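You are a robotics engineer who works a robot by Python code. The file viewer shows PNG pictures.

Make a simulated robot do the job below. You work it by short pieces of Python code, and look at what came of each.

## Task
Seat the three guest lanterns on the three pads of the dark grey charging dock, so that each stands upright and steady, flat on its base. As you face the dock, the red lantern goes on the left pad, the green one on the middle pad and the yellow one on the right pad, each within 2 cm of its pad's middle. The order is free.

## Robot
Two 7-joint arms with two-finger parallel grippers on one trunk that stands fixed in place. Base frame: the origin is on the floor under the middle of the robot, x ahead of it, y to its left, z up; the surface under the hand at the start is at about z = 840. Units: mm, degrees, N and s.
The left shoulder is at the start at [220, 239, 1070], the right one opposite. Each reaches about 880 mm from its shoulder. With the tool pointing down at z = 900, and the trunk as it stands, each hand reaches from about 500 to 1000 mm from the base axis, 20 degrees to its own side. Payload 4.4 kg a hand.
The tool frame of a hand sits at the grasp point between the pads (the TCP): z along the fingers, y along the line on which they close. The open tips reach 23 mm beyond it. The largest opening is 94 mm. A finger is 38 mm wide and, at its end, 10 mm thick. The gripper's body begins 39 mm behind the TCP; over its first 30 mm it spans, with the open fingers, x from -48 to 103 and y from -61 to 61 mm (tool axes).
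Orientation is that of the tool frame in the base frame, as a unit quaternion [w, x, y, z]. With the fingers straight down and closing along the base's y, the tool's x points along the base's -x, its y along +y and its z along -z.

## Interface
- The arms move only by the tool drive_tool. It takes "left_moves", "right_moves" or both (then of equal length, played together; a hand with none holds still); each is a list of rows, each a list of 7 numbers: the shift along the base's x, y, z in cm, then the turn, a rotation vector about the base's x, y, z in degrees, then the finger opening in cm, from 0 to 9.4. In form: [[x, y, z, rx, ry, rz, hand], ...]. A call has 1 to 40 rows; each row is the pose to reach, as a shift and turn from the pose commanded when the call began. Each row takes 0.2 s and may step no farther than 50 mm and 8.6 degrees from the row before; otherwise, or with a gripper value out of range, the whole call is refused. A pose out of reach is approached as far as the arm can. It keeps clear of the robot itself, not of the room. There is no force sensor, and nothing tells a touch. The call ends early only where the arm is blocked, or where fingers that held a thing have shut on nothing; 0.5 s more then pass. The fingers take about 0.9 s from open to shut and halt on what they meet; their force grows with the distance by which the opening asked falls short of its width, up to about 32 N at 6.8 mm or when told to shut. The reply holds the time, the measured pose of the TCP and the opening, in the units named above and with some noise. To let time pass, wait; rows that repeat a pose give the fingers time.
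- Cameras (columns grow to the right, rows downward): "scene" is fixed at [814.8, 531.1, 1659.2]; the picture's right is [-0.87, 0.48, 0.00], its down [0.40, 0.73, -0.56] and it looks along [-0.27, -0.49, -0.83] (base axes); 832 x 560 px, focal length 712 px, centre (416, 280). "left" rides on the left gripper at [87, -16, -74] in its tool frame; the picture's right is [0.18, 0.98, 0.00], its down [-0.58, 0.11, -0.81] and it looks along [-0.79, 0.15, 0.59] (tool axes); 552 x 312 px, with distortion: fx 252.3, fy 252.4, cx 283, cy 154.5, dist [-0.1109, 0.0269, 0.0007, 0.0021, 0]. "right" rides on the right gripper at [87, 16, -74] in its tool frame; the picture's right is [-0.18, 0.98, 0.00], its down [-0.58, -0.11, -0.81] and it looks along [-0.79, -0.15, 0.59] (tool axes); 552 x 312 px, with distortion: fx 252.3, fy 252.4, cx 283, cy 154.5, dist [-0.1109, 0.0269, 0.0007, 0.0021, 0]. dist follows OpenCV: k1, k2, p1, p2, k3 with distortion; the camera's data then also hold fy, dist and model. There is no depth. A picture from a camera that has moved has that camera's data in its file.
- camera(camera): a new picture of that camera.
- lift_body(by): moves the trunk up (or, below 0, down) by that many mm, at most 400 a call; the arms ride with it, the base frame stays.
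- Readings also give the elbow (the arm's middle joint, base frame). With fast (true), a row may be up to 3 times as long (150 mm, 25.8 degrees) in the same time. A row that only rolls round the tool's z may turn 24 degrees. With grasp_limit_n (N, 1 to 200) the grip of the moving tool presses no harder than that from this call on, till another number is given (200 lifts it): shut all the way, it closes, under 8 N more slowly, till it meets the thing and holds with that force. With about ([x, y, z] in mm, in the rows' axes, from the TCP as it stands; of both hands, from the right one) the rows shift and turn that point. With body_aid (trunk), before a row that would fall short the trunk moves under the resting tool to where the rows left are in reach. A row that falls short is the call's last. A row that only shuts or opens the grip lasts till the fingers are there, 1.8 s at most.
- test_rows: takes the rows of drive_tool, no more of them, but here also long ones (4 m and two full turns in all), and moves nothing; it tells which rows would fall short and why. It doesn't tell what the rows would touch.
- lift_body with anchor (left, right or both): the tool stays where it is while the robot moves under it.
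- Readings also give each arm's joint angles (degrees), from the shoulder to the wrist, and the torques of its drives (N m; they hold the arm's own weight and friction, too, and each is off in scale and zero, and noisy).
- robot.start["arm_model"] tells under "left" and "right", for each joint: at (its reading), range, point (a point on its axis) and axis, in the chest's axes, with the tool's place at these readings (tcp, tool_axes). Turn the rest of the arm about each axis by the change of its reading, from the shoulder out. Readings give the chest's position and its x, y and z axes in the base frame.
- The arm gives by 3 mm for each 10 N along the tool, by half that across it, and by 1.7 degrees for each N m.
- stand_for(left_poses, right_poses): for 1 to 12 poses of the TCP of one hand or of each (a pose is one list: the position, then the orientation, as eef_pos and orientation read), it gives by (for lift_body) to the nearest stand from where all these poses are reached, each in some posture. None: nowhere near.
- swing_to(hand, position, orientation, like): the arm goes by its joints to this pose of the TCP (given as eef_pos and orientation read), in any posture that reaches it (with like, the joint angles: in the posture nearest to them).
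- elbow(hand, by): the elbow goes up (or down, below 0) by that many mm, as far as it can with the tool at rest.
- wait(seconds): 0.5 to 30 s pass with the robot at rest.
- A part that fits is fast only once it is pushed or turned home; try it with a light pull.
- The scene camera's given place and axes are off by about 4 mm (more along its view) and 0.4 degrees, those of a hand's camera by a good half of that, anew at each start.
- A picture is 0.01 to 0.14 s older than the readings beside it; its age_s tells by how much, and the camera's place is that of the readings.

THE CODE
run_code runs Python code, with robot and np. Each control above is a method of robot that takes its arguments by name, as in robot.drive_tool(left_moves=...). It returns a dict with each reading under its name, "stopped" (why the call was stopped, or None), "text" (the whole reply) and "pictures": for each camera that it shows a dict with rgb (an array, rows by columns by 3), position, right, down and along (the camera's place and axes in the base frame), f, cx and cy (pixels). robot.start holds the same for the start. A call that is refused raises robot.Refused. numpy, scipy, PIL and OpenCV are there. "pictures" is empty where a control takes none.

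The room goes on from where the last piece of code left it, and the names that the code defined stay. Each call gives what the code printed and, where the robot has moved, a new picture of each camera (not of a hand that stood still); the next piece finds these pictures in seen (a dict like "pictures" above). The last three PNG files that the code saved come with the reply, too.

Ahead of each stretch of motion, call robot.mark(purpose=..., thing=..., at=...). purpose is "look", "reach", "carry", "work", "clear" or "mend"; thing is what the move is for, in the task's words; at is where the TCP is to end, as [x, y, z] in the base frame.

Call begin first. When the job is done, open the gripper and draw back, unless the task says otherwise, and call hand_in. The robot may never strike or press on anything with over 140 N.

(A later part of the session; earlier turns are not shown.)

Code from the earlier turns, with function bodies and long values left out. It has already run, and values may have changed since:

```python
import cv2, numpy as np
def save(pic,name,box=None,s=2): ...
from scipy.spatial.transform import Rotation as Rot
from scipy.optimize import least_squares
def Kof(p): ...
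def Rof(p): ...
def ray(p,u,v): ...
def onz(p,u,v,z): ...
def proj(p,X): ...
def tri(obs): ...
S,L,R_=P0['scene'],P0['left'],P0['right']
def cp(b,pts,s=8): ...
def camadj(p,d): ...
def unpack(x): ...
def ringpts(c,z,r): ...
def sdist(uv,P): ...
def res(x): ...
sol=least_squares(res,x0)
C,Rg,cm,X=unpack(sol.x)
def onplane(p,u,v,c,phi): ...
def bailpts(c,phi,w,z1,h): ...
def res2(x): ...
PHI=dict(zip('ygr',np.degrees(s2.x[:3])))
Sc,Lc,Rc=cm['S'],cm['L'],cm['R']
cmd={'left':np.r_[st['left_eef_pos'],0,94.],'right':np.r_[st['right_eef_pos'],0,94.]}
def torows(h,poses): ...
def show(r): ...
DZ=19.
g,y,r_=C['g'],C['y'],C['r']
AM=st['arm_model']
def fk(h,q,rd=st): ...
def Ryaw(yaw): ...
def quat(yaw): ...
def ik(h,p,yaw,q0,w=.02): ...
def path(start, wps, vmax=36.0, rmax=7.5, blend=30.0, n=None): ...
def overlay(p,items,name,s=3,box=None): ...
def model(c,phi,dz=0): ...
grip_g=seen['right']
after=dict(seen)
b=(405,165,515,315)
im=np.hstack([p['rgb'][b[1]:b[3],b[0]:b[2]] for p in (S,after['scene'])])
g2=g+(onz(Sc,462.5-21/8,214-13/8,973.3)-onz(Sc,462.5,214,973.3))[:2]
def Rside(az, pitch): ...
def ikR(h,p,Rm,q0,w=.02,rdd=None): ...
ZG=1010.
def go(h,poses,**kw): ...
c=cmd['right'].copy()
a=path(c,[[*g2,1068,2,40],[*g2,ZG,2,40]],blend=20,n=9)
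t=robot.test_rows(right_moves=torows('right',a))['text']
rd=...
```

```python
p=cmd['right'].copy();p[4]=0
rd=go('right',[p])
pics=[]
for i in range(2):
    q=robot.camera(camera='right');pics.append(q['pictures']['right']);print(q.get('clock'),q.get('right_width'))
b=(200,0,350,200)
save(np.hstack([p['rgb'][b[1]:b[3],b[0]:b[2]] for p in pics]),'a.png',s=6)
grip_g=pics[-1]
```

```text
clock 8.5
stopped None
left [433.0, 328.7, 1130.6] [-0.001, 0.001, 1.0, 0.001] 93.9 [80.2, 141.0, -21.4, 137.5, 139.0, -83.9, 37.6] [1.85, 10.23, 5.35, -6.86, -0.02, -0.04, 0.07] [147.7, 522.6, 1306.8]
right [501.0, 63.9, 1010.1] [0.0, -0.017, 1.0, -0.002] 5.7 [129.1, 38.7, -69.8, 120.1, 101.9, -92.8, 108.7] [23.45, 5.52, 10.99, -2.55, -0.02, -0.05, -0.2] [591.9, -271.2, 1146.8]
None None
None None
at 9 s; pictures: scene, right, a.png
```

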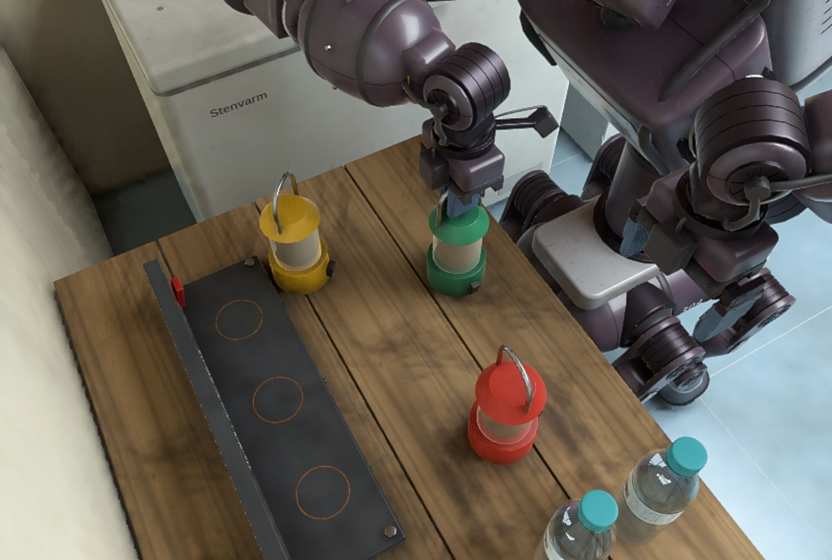

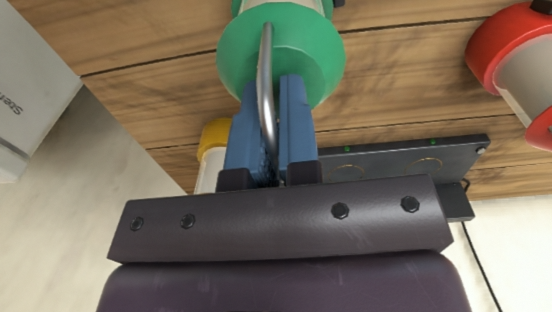

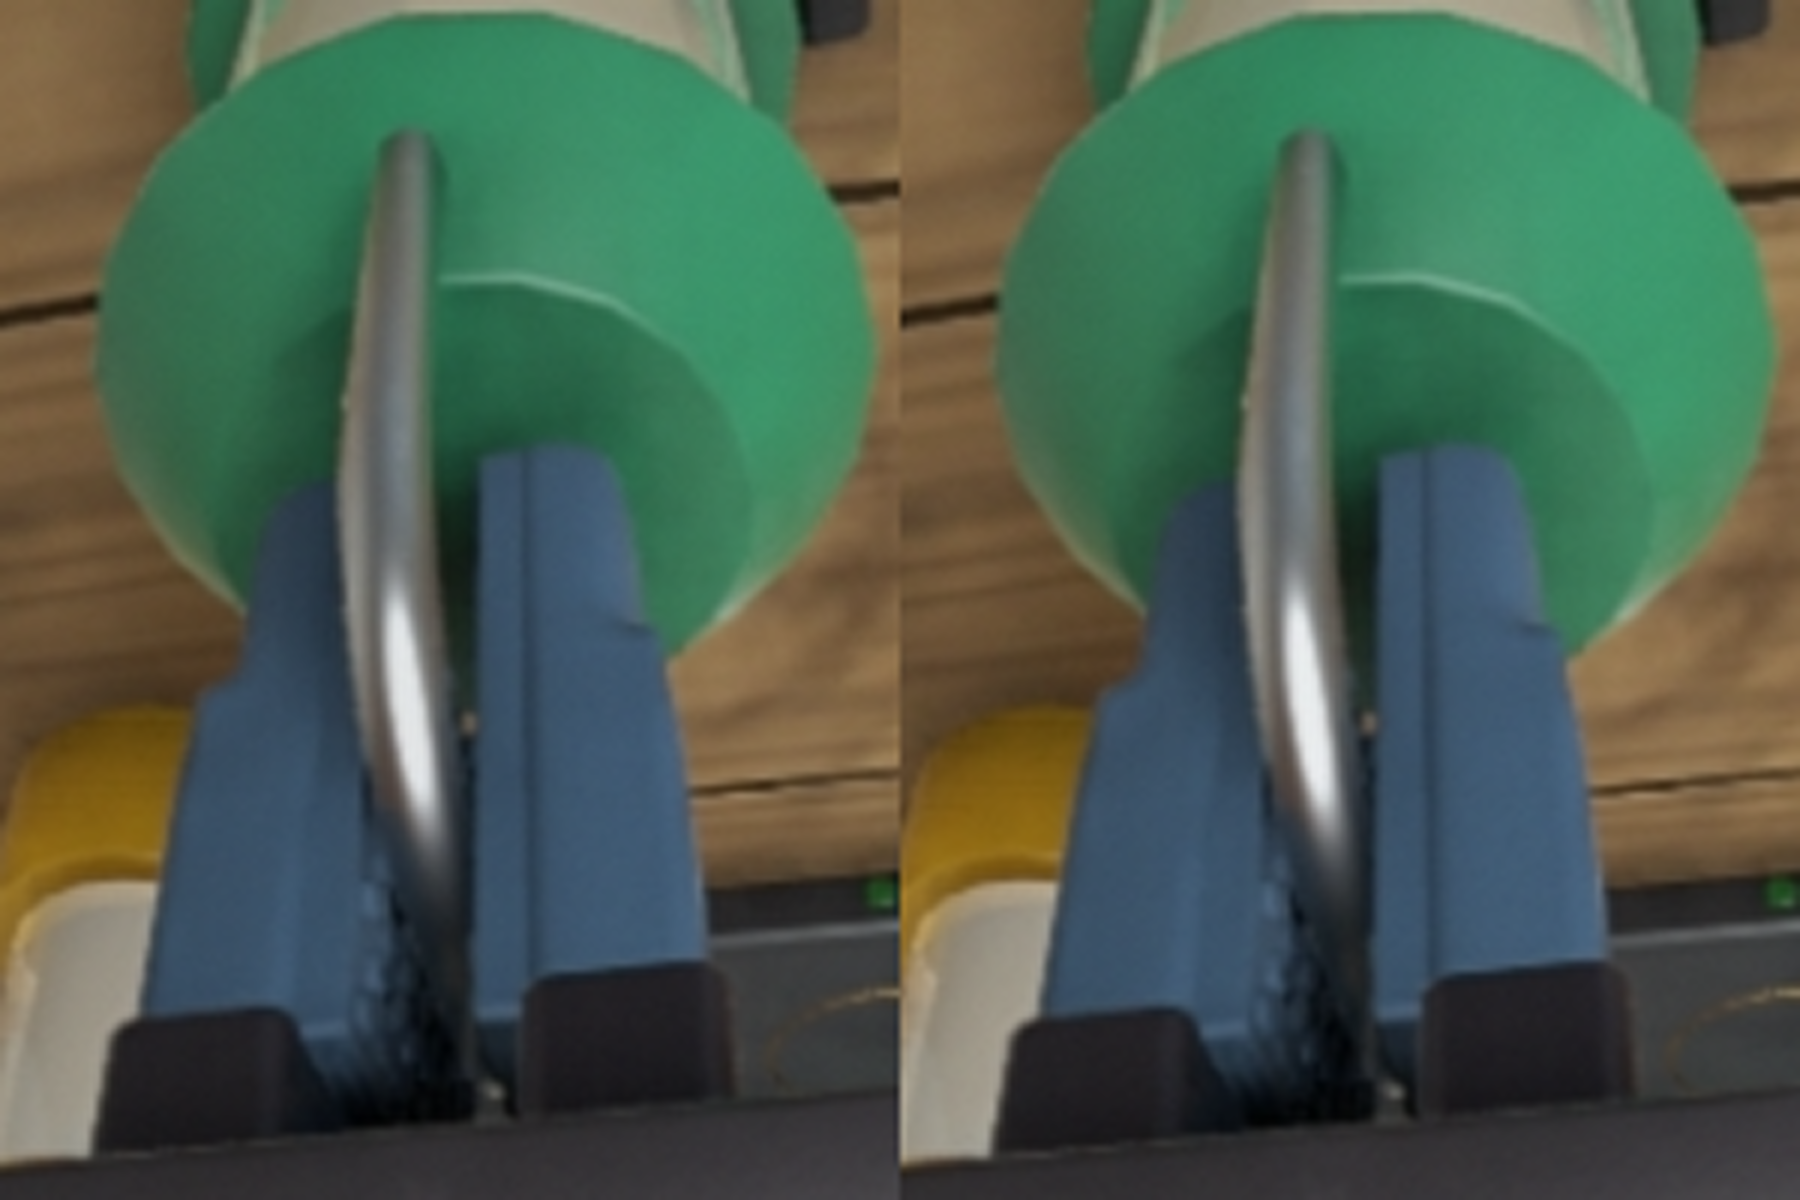

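```python
c=cmd['right'].copy()
robot.mark(purpose='carry',thing='green lantern',at=[*map(float,C['pm']),ZG+DZ])
rd=go('right',[c+[0,0,d,0,0] for d in (4,11,15)])
pics=[grip_g]
q=robot.camera(camera='right');pics.append(q['pictures']['right'])
b=(200,0,350,200)
save(np.hstack([p['rgb'][b[1]:b[3],b[0]:b[2]] for p in pics]),'a.png',s=6)
```

```text
clock 9.4
stopped None
left [433.1, 328.7, 1130.7] [-0.001, 0.001, 1.0, 0.001] 93.9 [80.2, 141.0, -21.4, 137.5, 139.0, -83.9, 37.6] [1.17, 9.31, 5.39, -6.69, -0.01, -0.03, 0.08] [147.7, 522.6, 1306.8]
right [500.4, 64.3, 1025.5] [0.0, -0.017, 1.0, -0.001] 5.7 [130.2, 38.9, -68.6, 119.4, 103.6, -93.8, 108.5] [23.91, 6.66, 11.82, -3.38, -0.06, 0.02, -0.23] [591.5, -270.1, 1158.6]
at 9 s; pictures: scene, right, a.png
```

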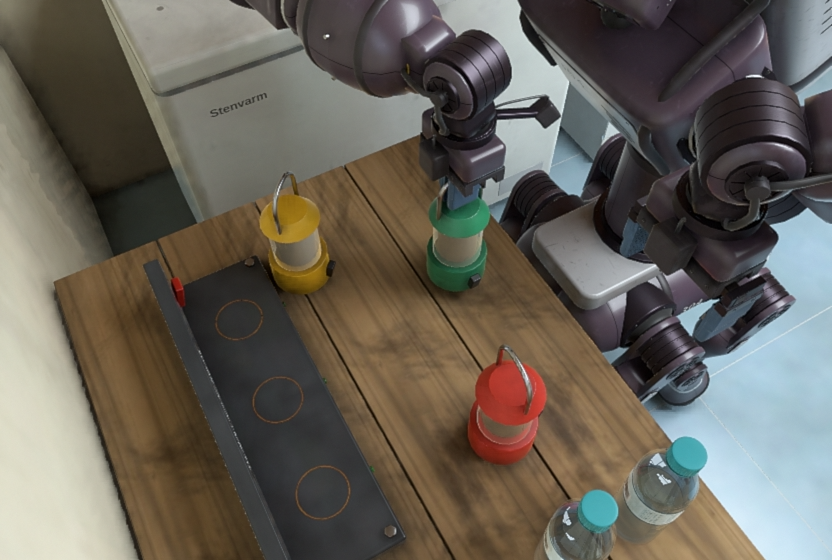

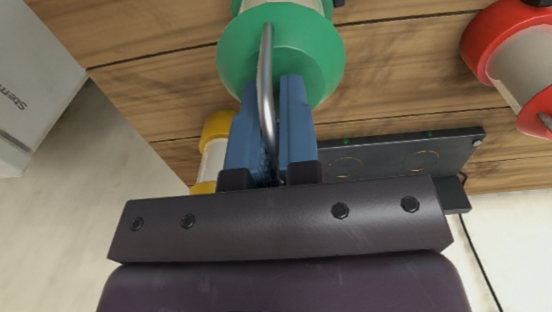

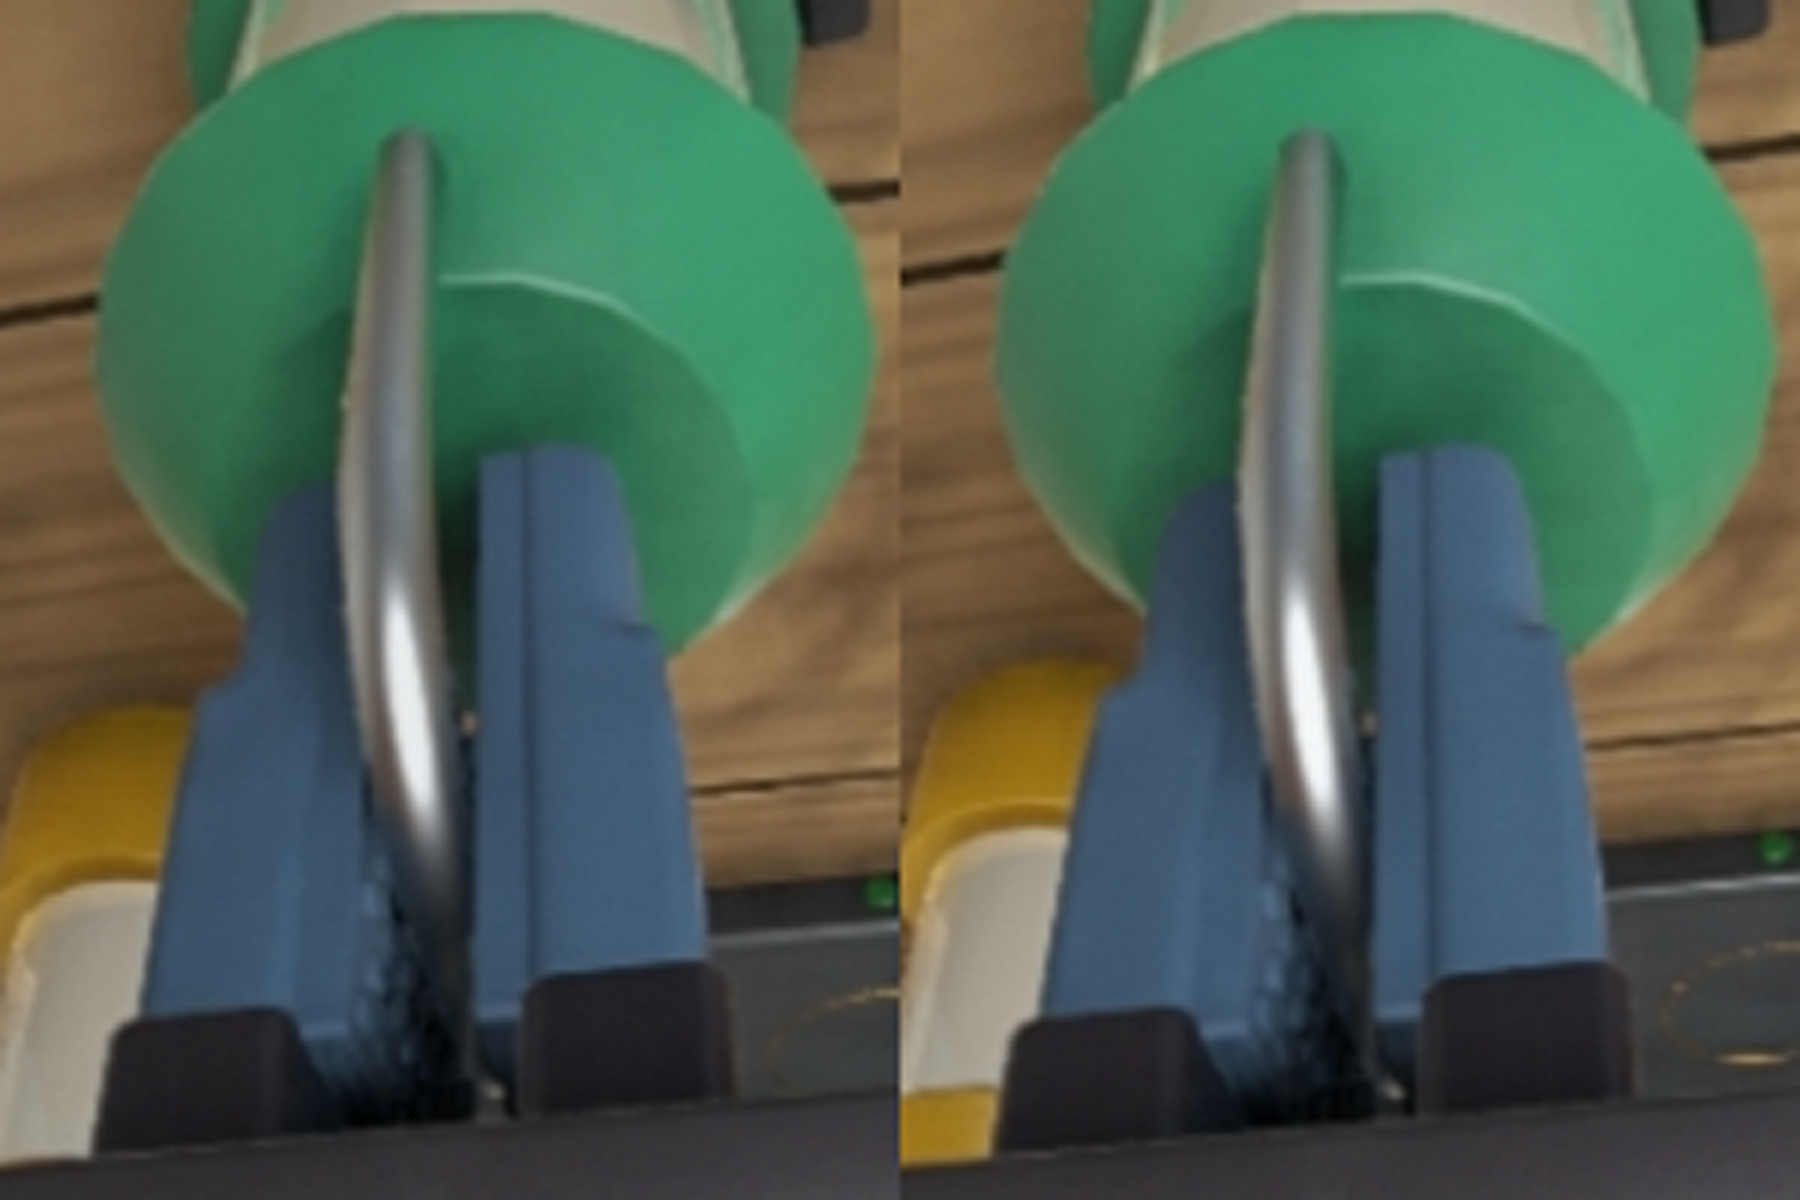

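```python
c=cmd['right'].copy()
tgt=C['pm']-[0,1]
a=path(c,[[c[0]+40,c[1]+9,1050,c[3],0],[*tgt,1050,c[3],0],[*tgt,ZG+DZ+2,c[3],0]],vmax=30,blend=25)
a=np.r_[a,[[*tgt,ZG+DZ-0.7,c[3],0]]]
print(a)
t=robot.test_rows(right_moves=torows('right',a))['text'];print(len(a),t)
if 'every row' in t:
    rd=go('right',a)
    pic=robot.camera(camera='right')['pictures']['right']
    save(np.hstack([p['rgb'][b[1]:b[3],b[0]:b[2]] for p in (grip_g,pic)]),'a.png',s=5)
    sc=camadj(robot.camera(camera='scene')['pictures']['scene'],sol.x[22:28])
    overlay(sc,model(C['pm'],2,DZ),'b.png',6,(190,260,350,450))
```

```text
[[ 503.7   63.4 1026.9    2.     0. ]
 [ 512.1   65.2 1032.1    2.     0. ]
 [ 525.3   68.2 1040.1    2.     0. ]
 [ 543.7   72.3 1047.4    2.     0. ]
 [ 567.    77.4 1050.     2.     0. ]
 [ 593.3   83.2 1050.     2.     0. ]
 [ 621.3   89.3 1050.     2.     0. ]
 [ 650.2   95.6 1050.     2.     0. ]
 [ 679.2  101.9 1050.     2.     0. ]
 [ 707.2  108.1 1050.     2.     0. ]
 [ 733.5  113.8 1050.     2.     0. ]
 [ 757.   118.9 1050.     2.     0. ]
 [ 776.8  123.2 1049.6    2.     0. ]
 [ 790.8  126.3 1044.3    2.     0. ]
 [ 792.1  126.6 1034.6    2.     0. ]
 [ 792.1  126.6 1031.     2.     0. ]
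 [ 792.1  126.6 1028.3    2.     0. ]]
17 every row is in reach
clock 13.0
stopped None
left [432.7, 328.7, 1130.9] [0.0, 0.001, 1.0, 0.001] 93.9 [80.3, 141.1, -21.4, 137.5, 139.0, -84.0, 37.5] [1.1, 9.15, 5.4, -6.63, -0.09, 0.07, 0.1] [147.9, 524.0, 1305.5]
right [792.9, 127.8, 1031.8] [0.001, -0.017, 1.0, -0.002] 5.7 [133.1, 20.4, -73.7, 49.1, 94.7, -97.4, 56.2] [29.4, 7.88, 8.39, -1.05, 0.0, -0.05, -0.2] [588.4, -146.7, 1147.0]
at 13 s; pictures: scene, right, a.png, b.png
```

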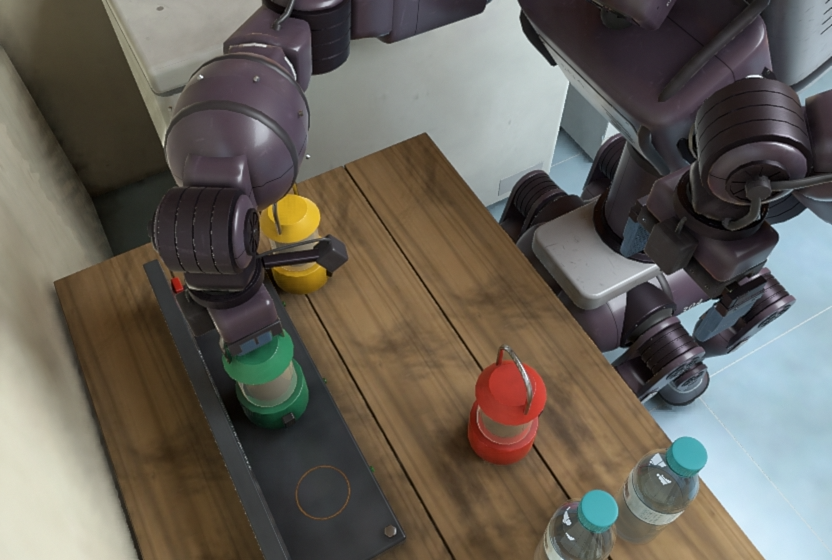

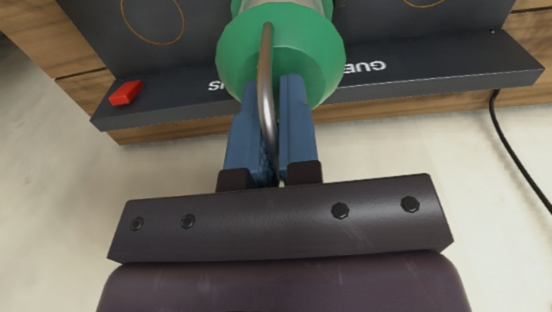

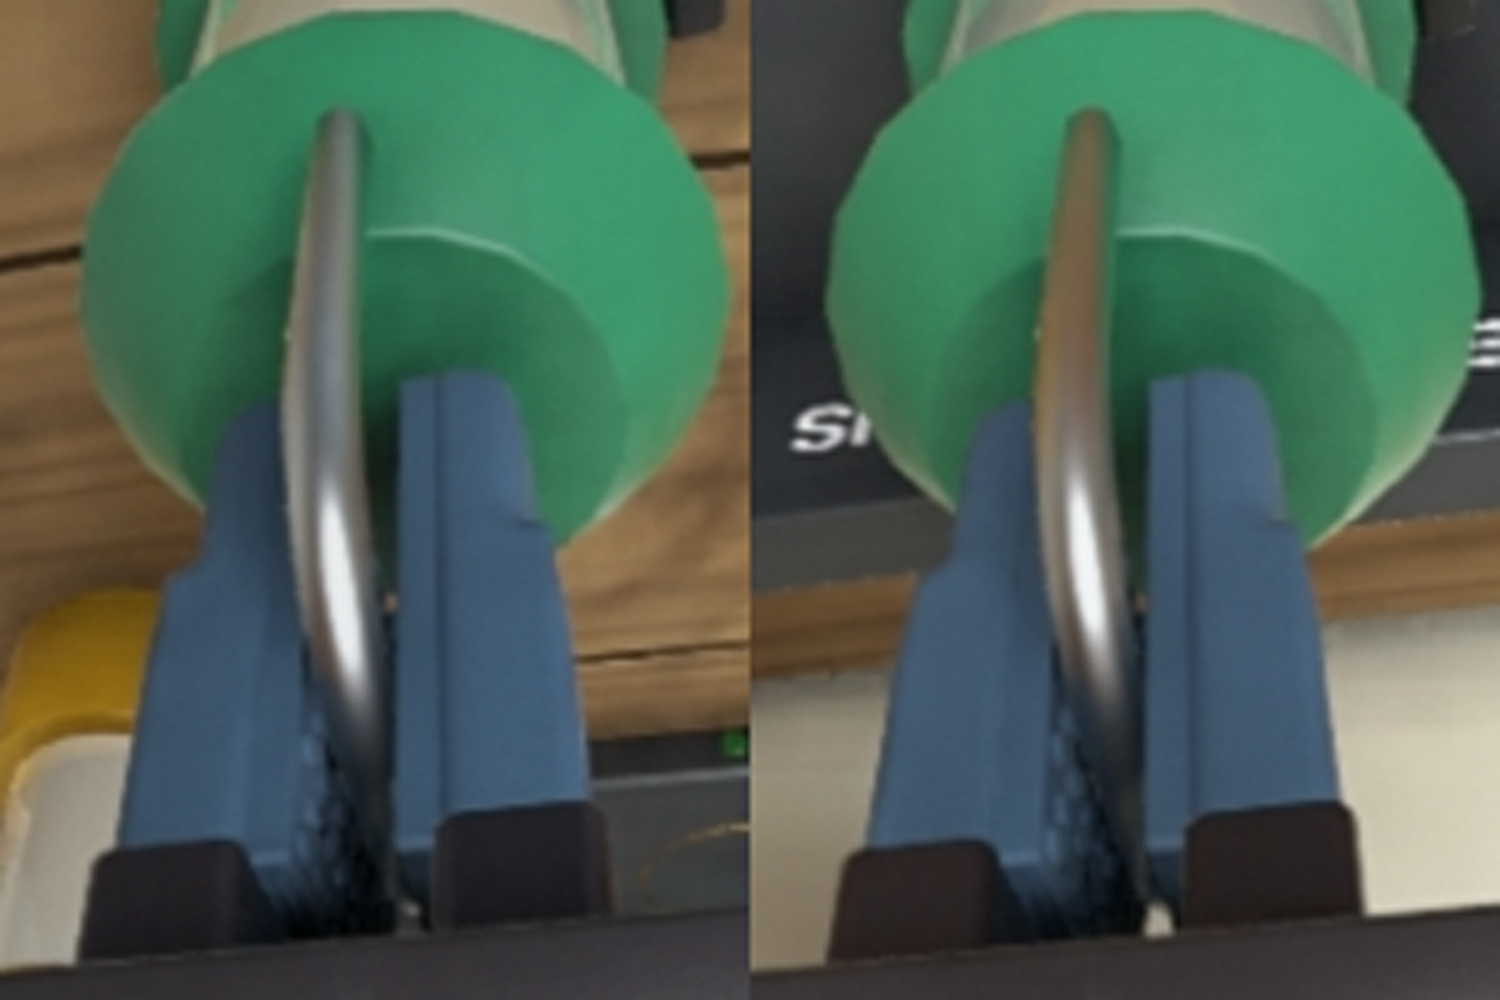

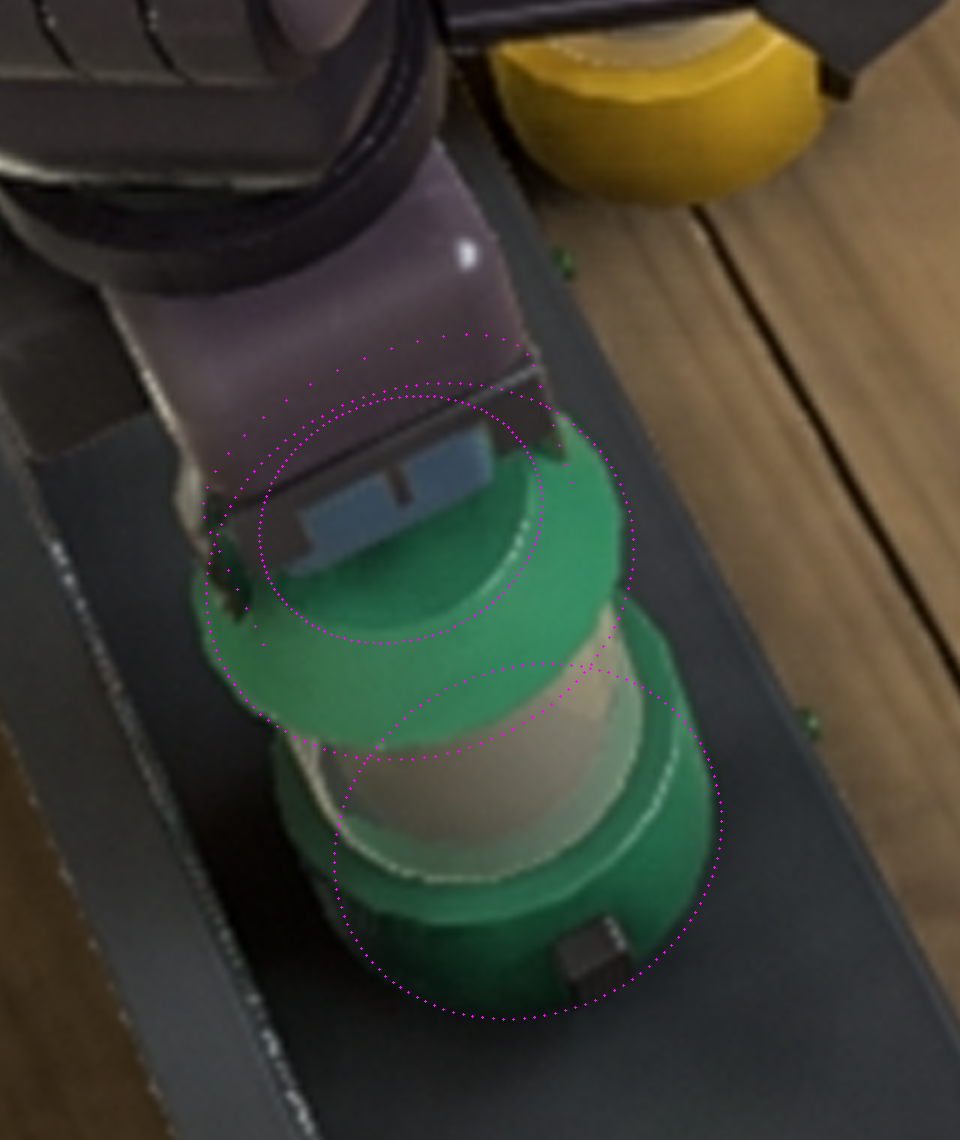

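```python
DZ=22.
p=cmd['right'].copy();p[4]=40
a=path(p,[[p[0],p[1],1095,p[3],40],[*y,1078,PHI['y'],40],[*y,ZG,PHI['y'],40]],blend=22,vmax=40,rmax=8)
print(a)
t=robot.test_rows(right_moves=torows('right',a))['text'];print(len(a),t)
if 'every row' in t:
    robot.mark(purpose='clear',thing='green lantern',at=[float(p[0]),float(p[1]),float(p[2])])
    rd=go('right',[p])
    robot.mark(purpose='reach',thing='yellow lantern',at=[*map(float,y),ZG])
    rd=go('right',a)
    pic=robot.camera(camera='right')['pictures']['right']
    overlay(pic,model(y,PHI['y'])+model(C['pm'],2,DZ),'a.png')
```

```text
[[ 792.1  126.6 1034.     2.    40. ]
 [ 792.1  126.6 1049.8    2.    40. ]
 [ 792.1  126.6 1073.9    2.    40. ]
 [ 782.7  111.3 1093.3    5.9   40. ]
 [ 765.7   84.  1090.8   13.    40. ]
 [ 747.4   54.4 1087.9   20.5   40. ]
 [ 728.7   24.2 1084.9   28.3   40. ]
 [ 710.3   -5.4 1082.    35.9   40. ]
 [ 693.4  -32.7 1078.7   42.9   40. ]
 [ 685.2  -46.  1055.6   46.3   40. ]
 [ 685.2  -46.  1031.5   46.3   40. ]
 [ 685.2  -46.  1015.7   46.3   40. ]
 [ 685.2  -46.  1010.    46.3   40. ]]
13 every row is in reach
clock 14.3
stopped None
left [433.0, 328.5, 1130.6] [-0.001, 0.001, 1.0, 0.001] 93.9 [80.4, 141.1, -21.4, 137.5, 139.1, -84.0, 37.5] [1.93, 10.09, 5.37, -6.81, -0.01, -0.05, 0.05] [147.9, 524.0, 1305.5]
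right [791.8, 126.9, 1028.7] [-0.001, -0.017, 1.0, -0.002] 40.0 [133.0, 20.4, -73.7, 49.3, 94.7, -97.4, 56.3] [31.83, 9.0, 9.28, -0.87, 0.02, 0.01, -0.14] [585.7, -147.1, 1143.9]
clock 17.3
stopped None
left [433.2, 328.7, 1130.5] [-0.001, 0.001, 1.0, 0.001] 93.9 [80.5, 141.2, -21.5, 137.5, 139.1, -84.0, 37.5] [1.72, 9.7, 5.51, -6.7, 0.05, -0.1, 0.07] [147.9, 524.0, 1305.5]
right [686.2, -45.2, 1010.3] [-0.002, -0.393, 0.92, 0.0] 40.0 [121.4, 53.2, -67.6, 101.3, 97.1, -97.6, 29.8] [26.65, 5.72, 12.4, -1.6, 0.03, -0.01, -0.17] [574.7, -368.6, 1120.4]
at 17 s; pictures: scene, right, a.png
```

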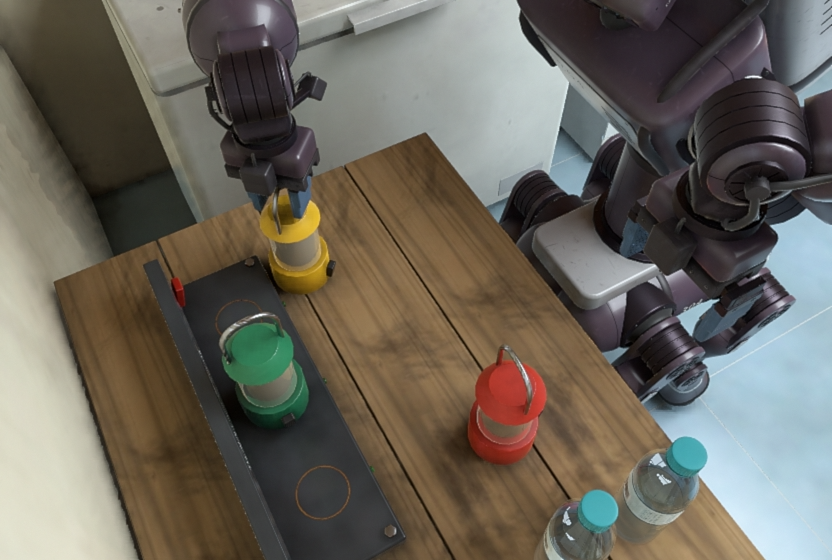

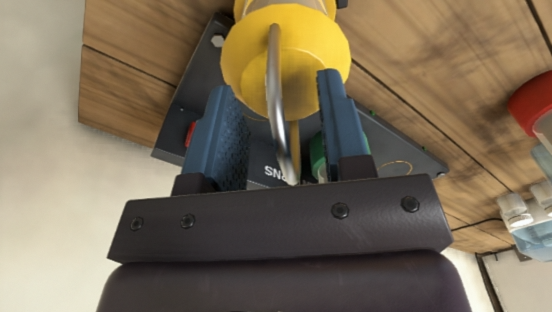

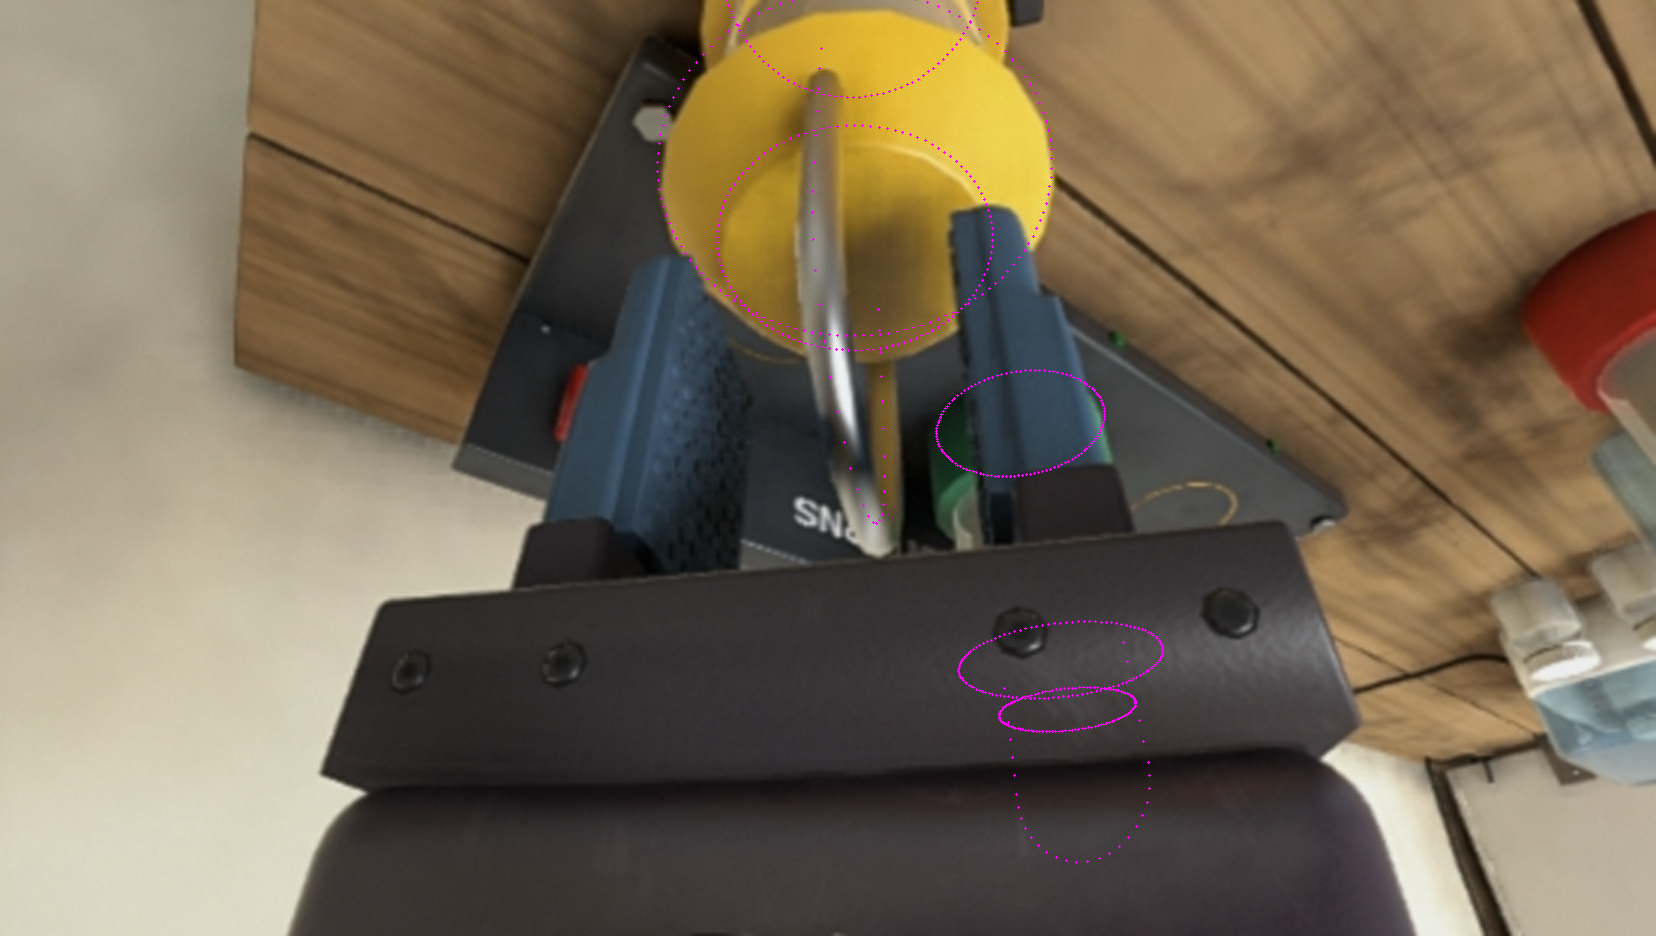

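```python
p=cmd['right']+[-0.5,2.2,0,0,0];p[4]=0
rd=go('right',[p])
grip_y=robot.camera(camera='right')['pictures']['right']
c=cmd['right'].copy()
tgt=C['pr']-[0.5,0]
a=path(c,[[c[0],c[1],1056,c[3],0],[*tgt,1054,c[3],0],[*tgt,ZG+DZ-0.8,c[3],0]],vmax=24,blend=16)
print(a)
t=robot.test_rows(right_moves=torows('right',a))['text'];print(len(a),t)
if 'every row' in t and 4<rd['right_width']<7:
    robot.mark(purpose='carry',thing='yellow lantern',at=[*map(float,tgt),ZG+DZ])
    rd=go('right',a)
    pic=robot.camera(camera='right')['pictures']['right']
    save(np.hstack([p['rgb'][b[1]:b[3],b[0]:b[2]] for p in (grip_y,pic)]),'a.png',s=5)
    sc=camadj(robot.camera(camera='scene')['pictures']['scene'],sol.x[22:28])
    overlay(sc,model(C['pm'],2,DZ)+model(C['pr'],PHI['y'],DZ),'b.png',5,(150,200,350,450))
```

```text
clock 18.0
stopped None
left [432.9, 328.7, 1130.7] [-0.001, 0.001, 1.0, 0.001] 93.9 [80.5, 141.2, -21.5, 137.5, 139.1, -84.0, 37.5] [1.29, 9.62, 5.23, -6.85, -0.07, 0.02, 0.07] [147.9, 524.0, 1305.5]
right [685.6, -43.0, 1010.5] [-0.002, -0.393, 0.92, 0.0] 6.0 [121.5, 52.8, -67.6, 101.0, 97.0, -97.6, 30.0] [26.41, 6.4, 10.85, -2.35, -0.11, -0.12, -0.15] [574.1, -368.4, 1121.0]
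[[ 684.7  -43.8 1014.    46.3    0. ]
 [ 684.7  -43.8 1025.    46.3    0. ]
 [ 684.7  -43.8 1041.4   46.3    0. ]
 [ 695.8  -39.5 1055.5   46.3    0. ]
 [ 716.9  -31.4 1055.4   46.3    0. ]
 [ 738.7  -23.  1055.    46.3    0. ]
 [ 759.9  -14.8 1054.6   46.3    0. ]
 [ 778.8   -7.5 1054.2   46.3    0. ]
 [ 791.    -2.8 1046.2   46.3    0. ]
 [ 791.5   -2.7 1035.2   46.3    0. ]
 [ 791.5   -2.7 1031.2   46.3    0. ]]
11 every row is in reach
clock 20.6
stopped None
left [433.2, 328.7, 1130.7] [-0.001, 0.001, 1.0, 0.001] 93.9 [80.5, 141.2, -21.5, 137.5, 139.1, -84.0, 37.5] [1.2, 9.18, 5.34, -6.62, -0.04, 0.03, 0.07] [147.9, 524.0, 1305.5]
right [791.8, -1.5, 1032.0] [-0.001, -0.393, 0.92, 0.0] 6.0 [126.3, 39.8, -69.0, 71.4, 93.5, -100.0, 13.8] [31.68, 7.47, 11.49, -1.39, 0.07, -0.02, -0.27] [590.9, -279.9, 1131.4]
at 21 s; pictures: scene, right, a.png, b.png
```

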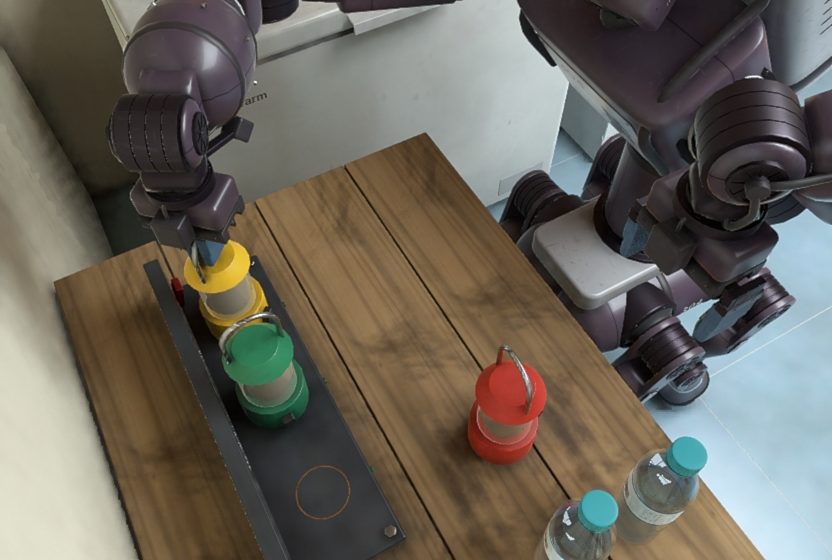

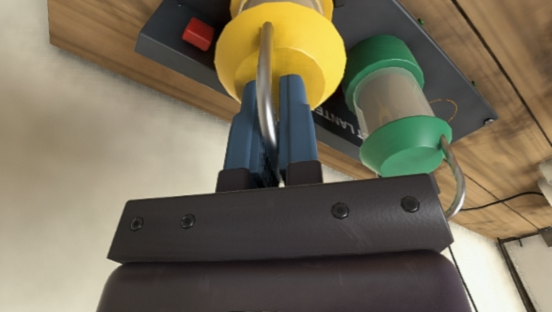

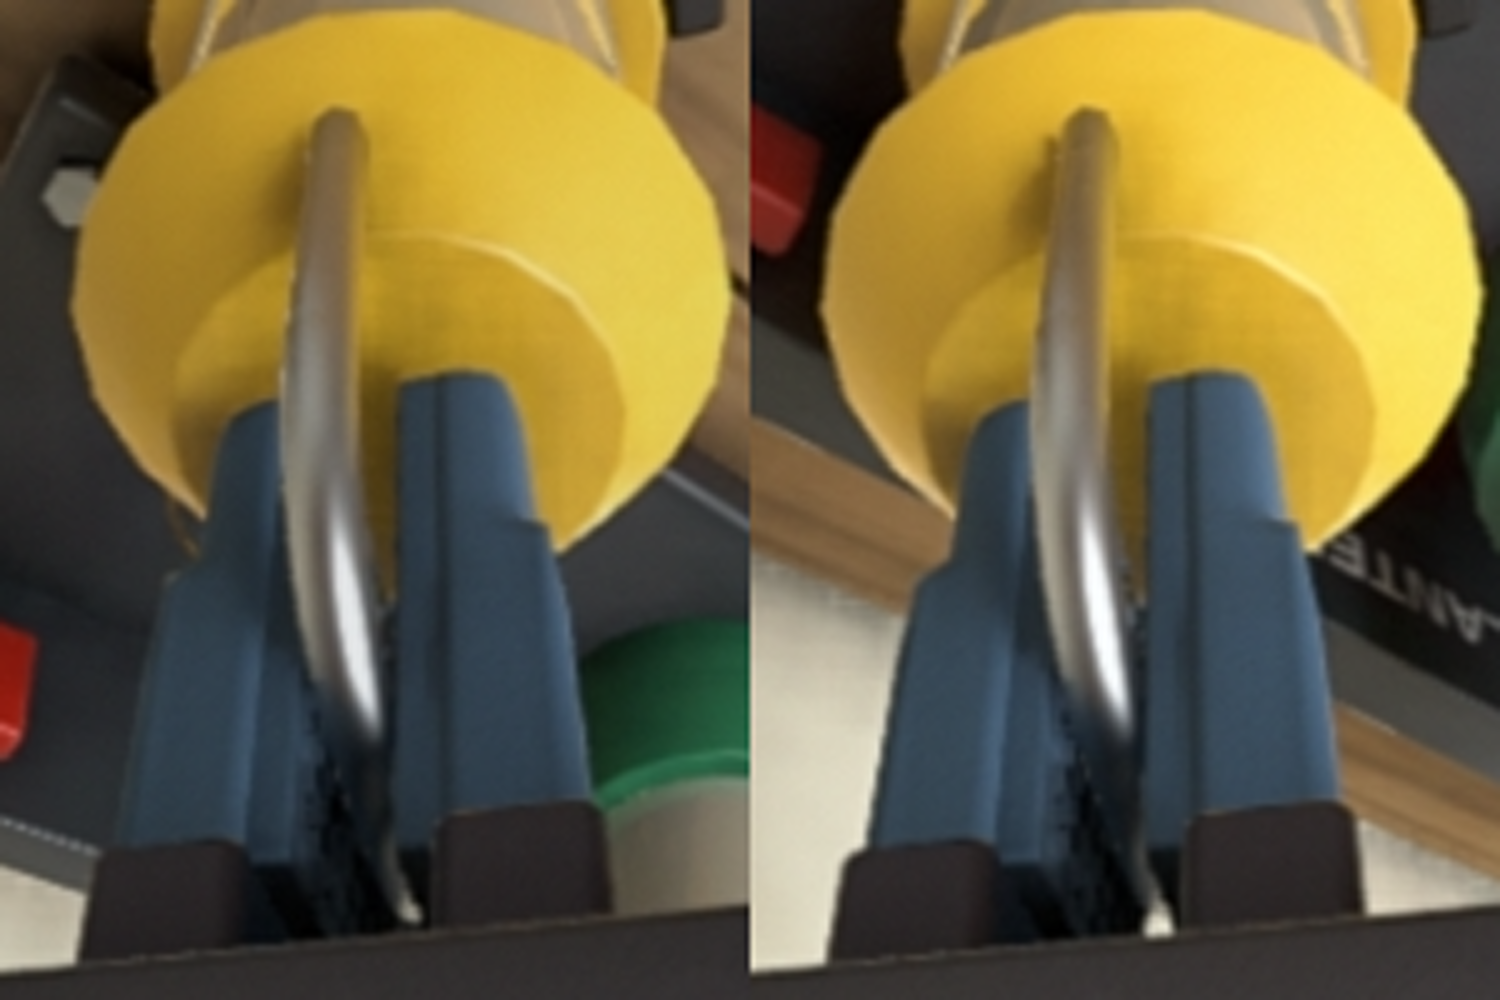

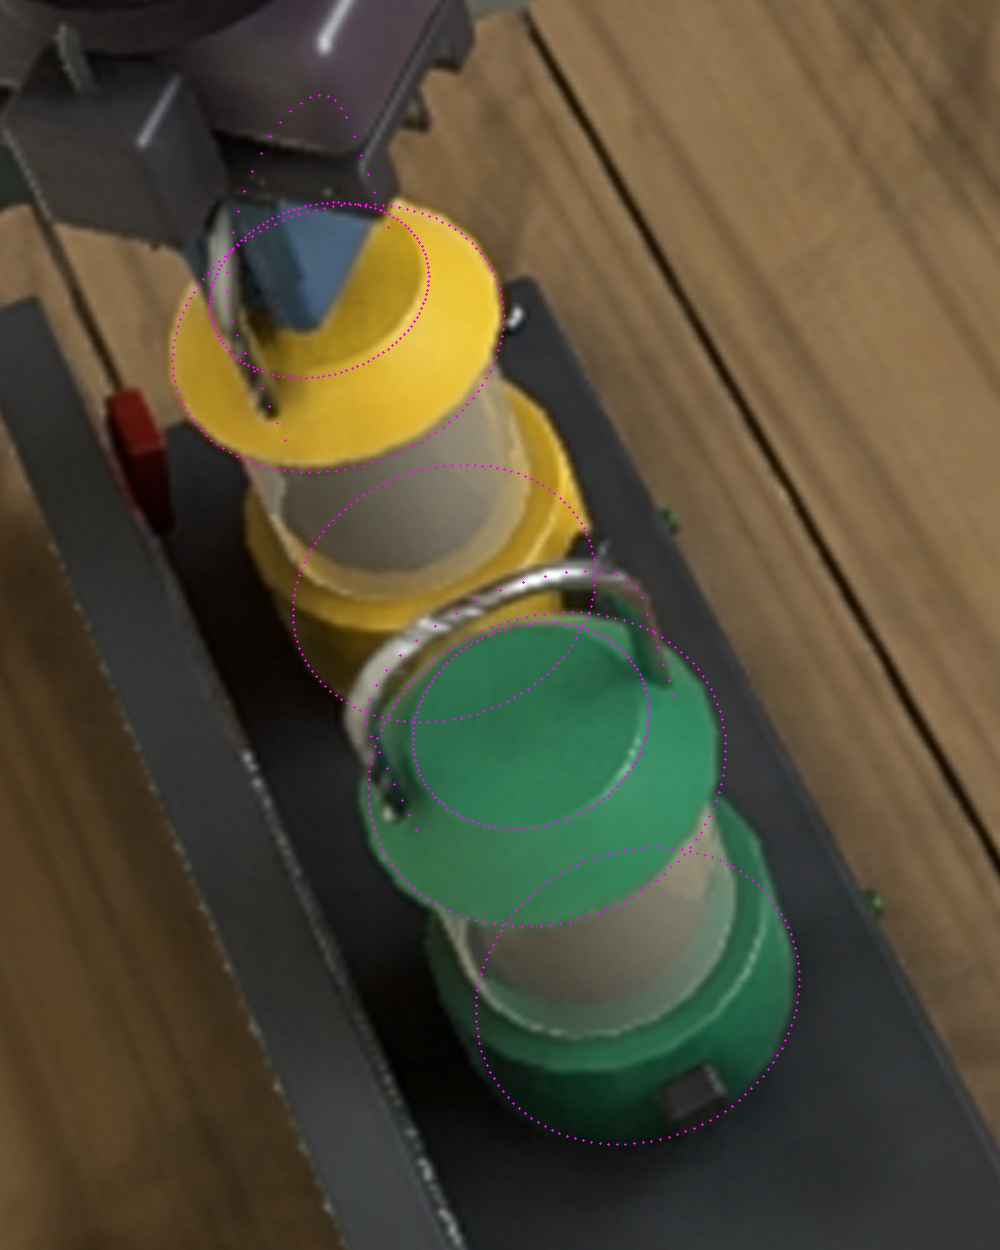

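```python
p=cmd['right'].copy();p[4]=40
a=path(p,[[p[0],p[1],1098,p[3],40],[650,-100,1105,p[3],40]],blend=25,vmax=42)
t=robot.test_rows(right_moves=torows('right',a))['text'];print(len(a),t)
if 'every row' in t:
    robot.mark(purpose='clear',thing='yellow lantern',at=[650,-100,1105])
    rd=go('right',[p]);rd=go('right',a)
for yaw in (-95,85):
    a=path(cmd['left'],[[*r_,1078,yaw,45],[*r_,ZG,yaw,40]],blend=22,n=20)
    bb=path(a[-1],[[r_[0],r_[1],1054,yaw,0],[*C['pl'],1054,yaw,0],[*C['pl'],ZG+DZ,yaw,0]],n=14)
    cc=path(bb[-1],[[*C['pl'],1100,yaw,40],[660,290,1110,yaw,40]],n=6)
    print(abs(np.diff(a,axis=0)).max(0),robot.test_rows(left_moves=torows('left',np.r_[a,bb,cc]))['text'])
```

```text
9 every row is in reach
clock 21.7
stopped None
left [432.9, 328.6, 1130.6] [-0.001, 0.001, 1.0, 0.001] 93.9 [80.4, 141.1, -21.4, 137.5, 139.1, -84.0, 37.5] [1.39, 9.85, 5.33, -6.84, -0.08, 0.02, 0.07] [147.9, 524.0, 1305.5]
right [791.8, -1.5, 1031.9] [-0.002, -0.393, 0.92, 0.001] 39.9 [126.2, 39.8, -69.0, 71.3, 93.5, -100.0, 13.7] [29.87, 7.34, 10.91, -1.51, -0.07, 0.03, -0.15] [590.9, -279.9, 1131.4]
clock 23.9
stopped None
left [433.4, 328.6, 1130.3] [-0.001, 0.001, 1.0, 0.001] 93.9 [80.5, 141.2, -21.4, 137.5, 139.2, -84.0, 37.5] [2.22, 10.33, 5.38, -6.64, 0.09, -0.13, -0.01] [147.9, 524.0, 1305.5]
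right [650.3, -101.1, 1103.3] [-0.001, -0.393, 0.92, 0.0] 39.9 [129.8, 63.4, -65.8, 106.7, 108.2, -102.4, 29.4] [23.4, 5.04, 11.44, -2.88, -0.03, -0.13, -0.14] [539.3, -416.3, 1181.5]
[11.6  3.1 21.9  7.9  4.1] every row is in reach
[11.8  3.2 19.9  7.2  4.1] left hand would fall short: row 32, 33, 34, 35, 36 (row 32: joint 2 at its end (1 is at the shoulder); short by 18.0 mm and 0.0 degrees; another posture of the arm reaches the last pose; with body_aid the robot looks for a place from which the rows are in reach)
at 24 s; pictures: scene, right
```

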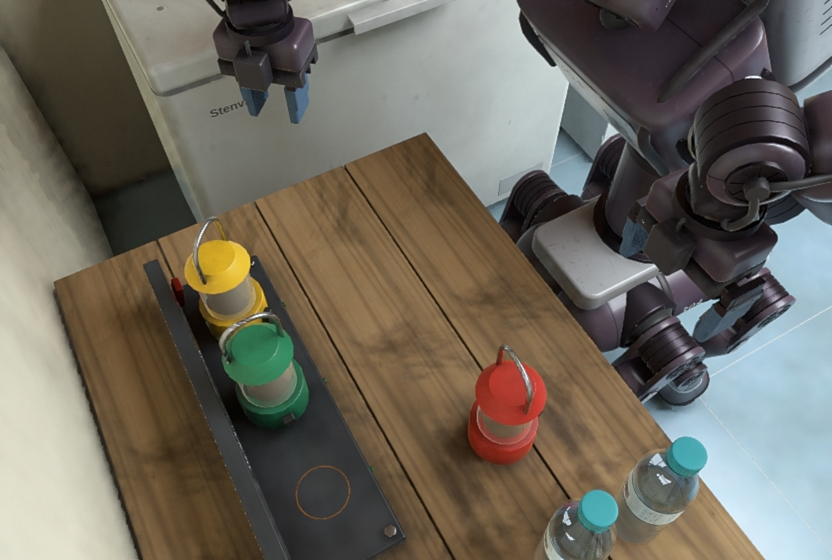

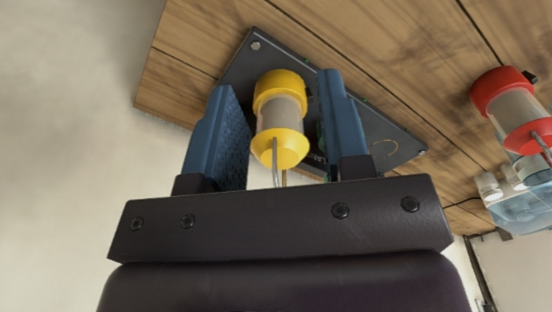

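```python
yaw=-95
a=path(cmd['left'],[[*r_,1078,yaw,45],[*r_,ZG,yaw,40]],blend=22,n=20)
robot.mark(purpose='reach',thing='red lantern',at=[*map(float,r_),ZG])
rd=go('left',a)
pic=robot.camera(camera='left')['pictures']['left']
overlay(pic,model(r_,PHI['r']),'a.png')
bb=path(a[-1],[[r_[0],r_[1],1054,yaw,0],[*C['pl'],1054,yaw,0],[*C['pl'],ZG+DZ,yaw,0]],n=15)
cc=path(bb[-1],[[*C['pl'],1100,yaw,40],[660,290,1110,yaw,40]],n=8)
print(robot.test_rows(left_moves=torows('left',np.r_[bb,cc]))['text'])
```

```text
clock 28.3
stopped None
left [572.3, 292.4, 1008.8] [-0.001, 0.738, 0.675, -0.001] 40.8 [85.5, 92.6, -33.1, 128.6, 103.5, -99.1, -33.7] [11.42, 12.97, 9.15, -1.57, 0.04, 0.06, 0.0] [382.5, 577.5, 1111.4]
right [650.2, -100.9, 1103.6] [-0.002, -0.393, 0.92, 0.001] 39.9 [130.4, 63.6, -66.9, 106.7, 108.6, -101.8, 29.1] [23.46, 4.15, 11.11, -3.61, -0.01, 0.01, -0.17] [537.4, -419.0, 1183.0]
every row is in reach
at 28 s; pictures: scene, left, a.png
```

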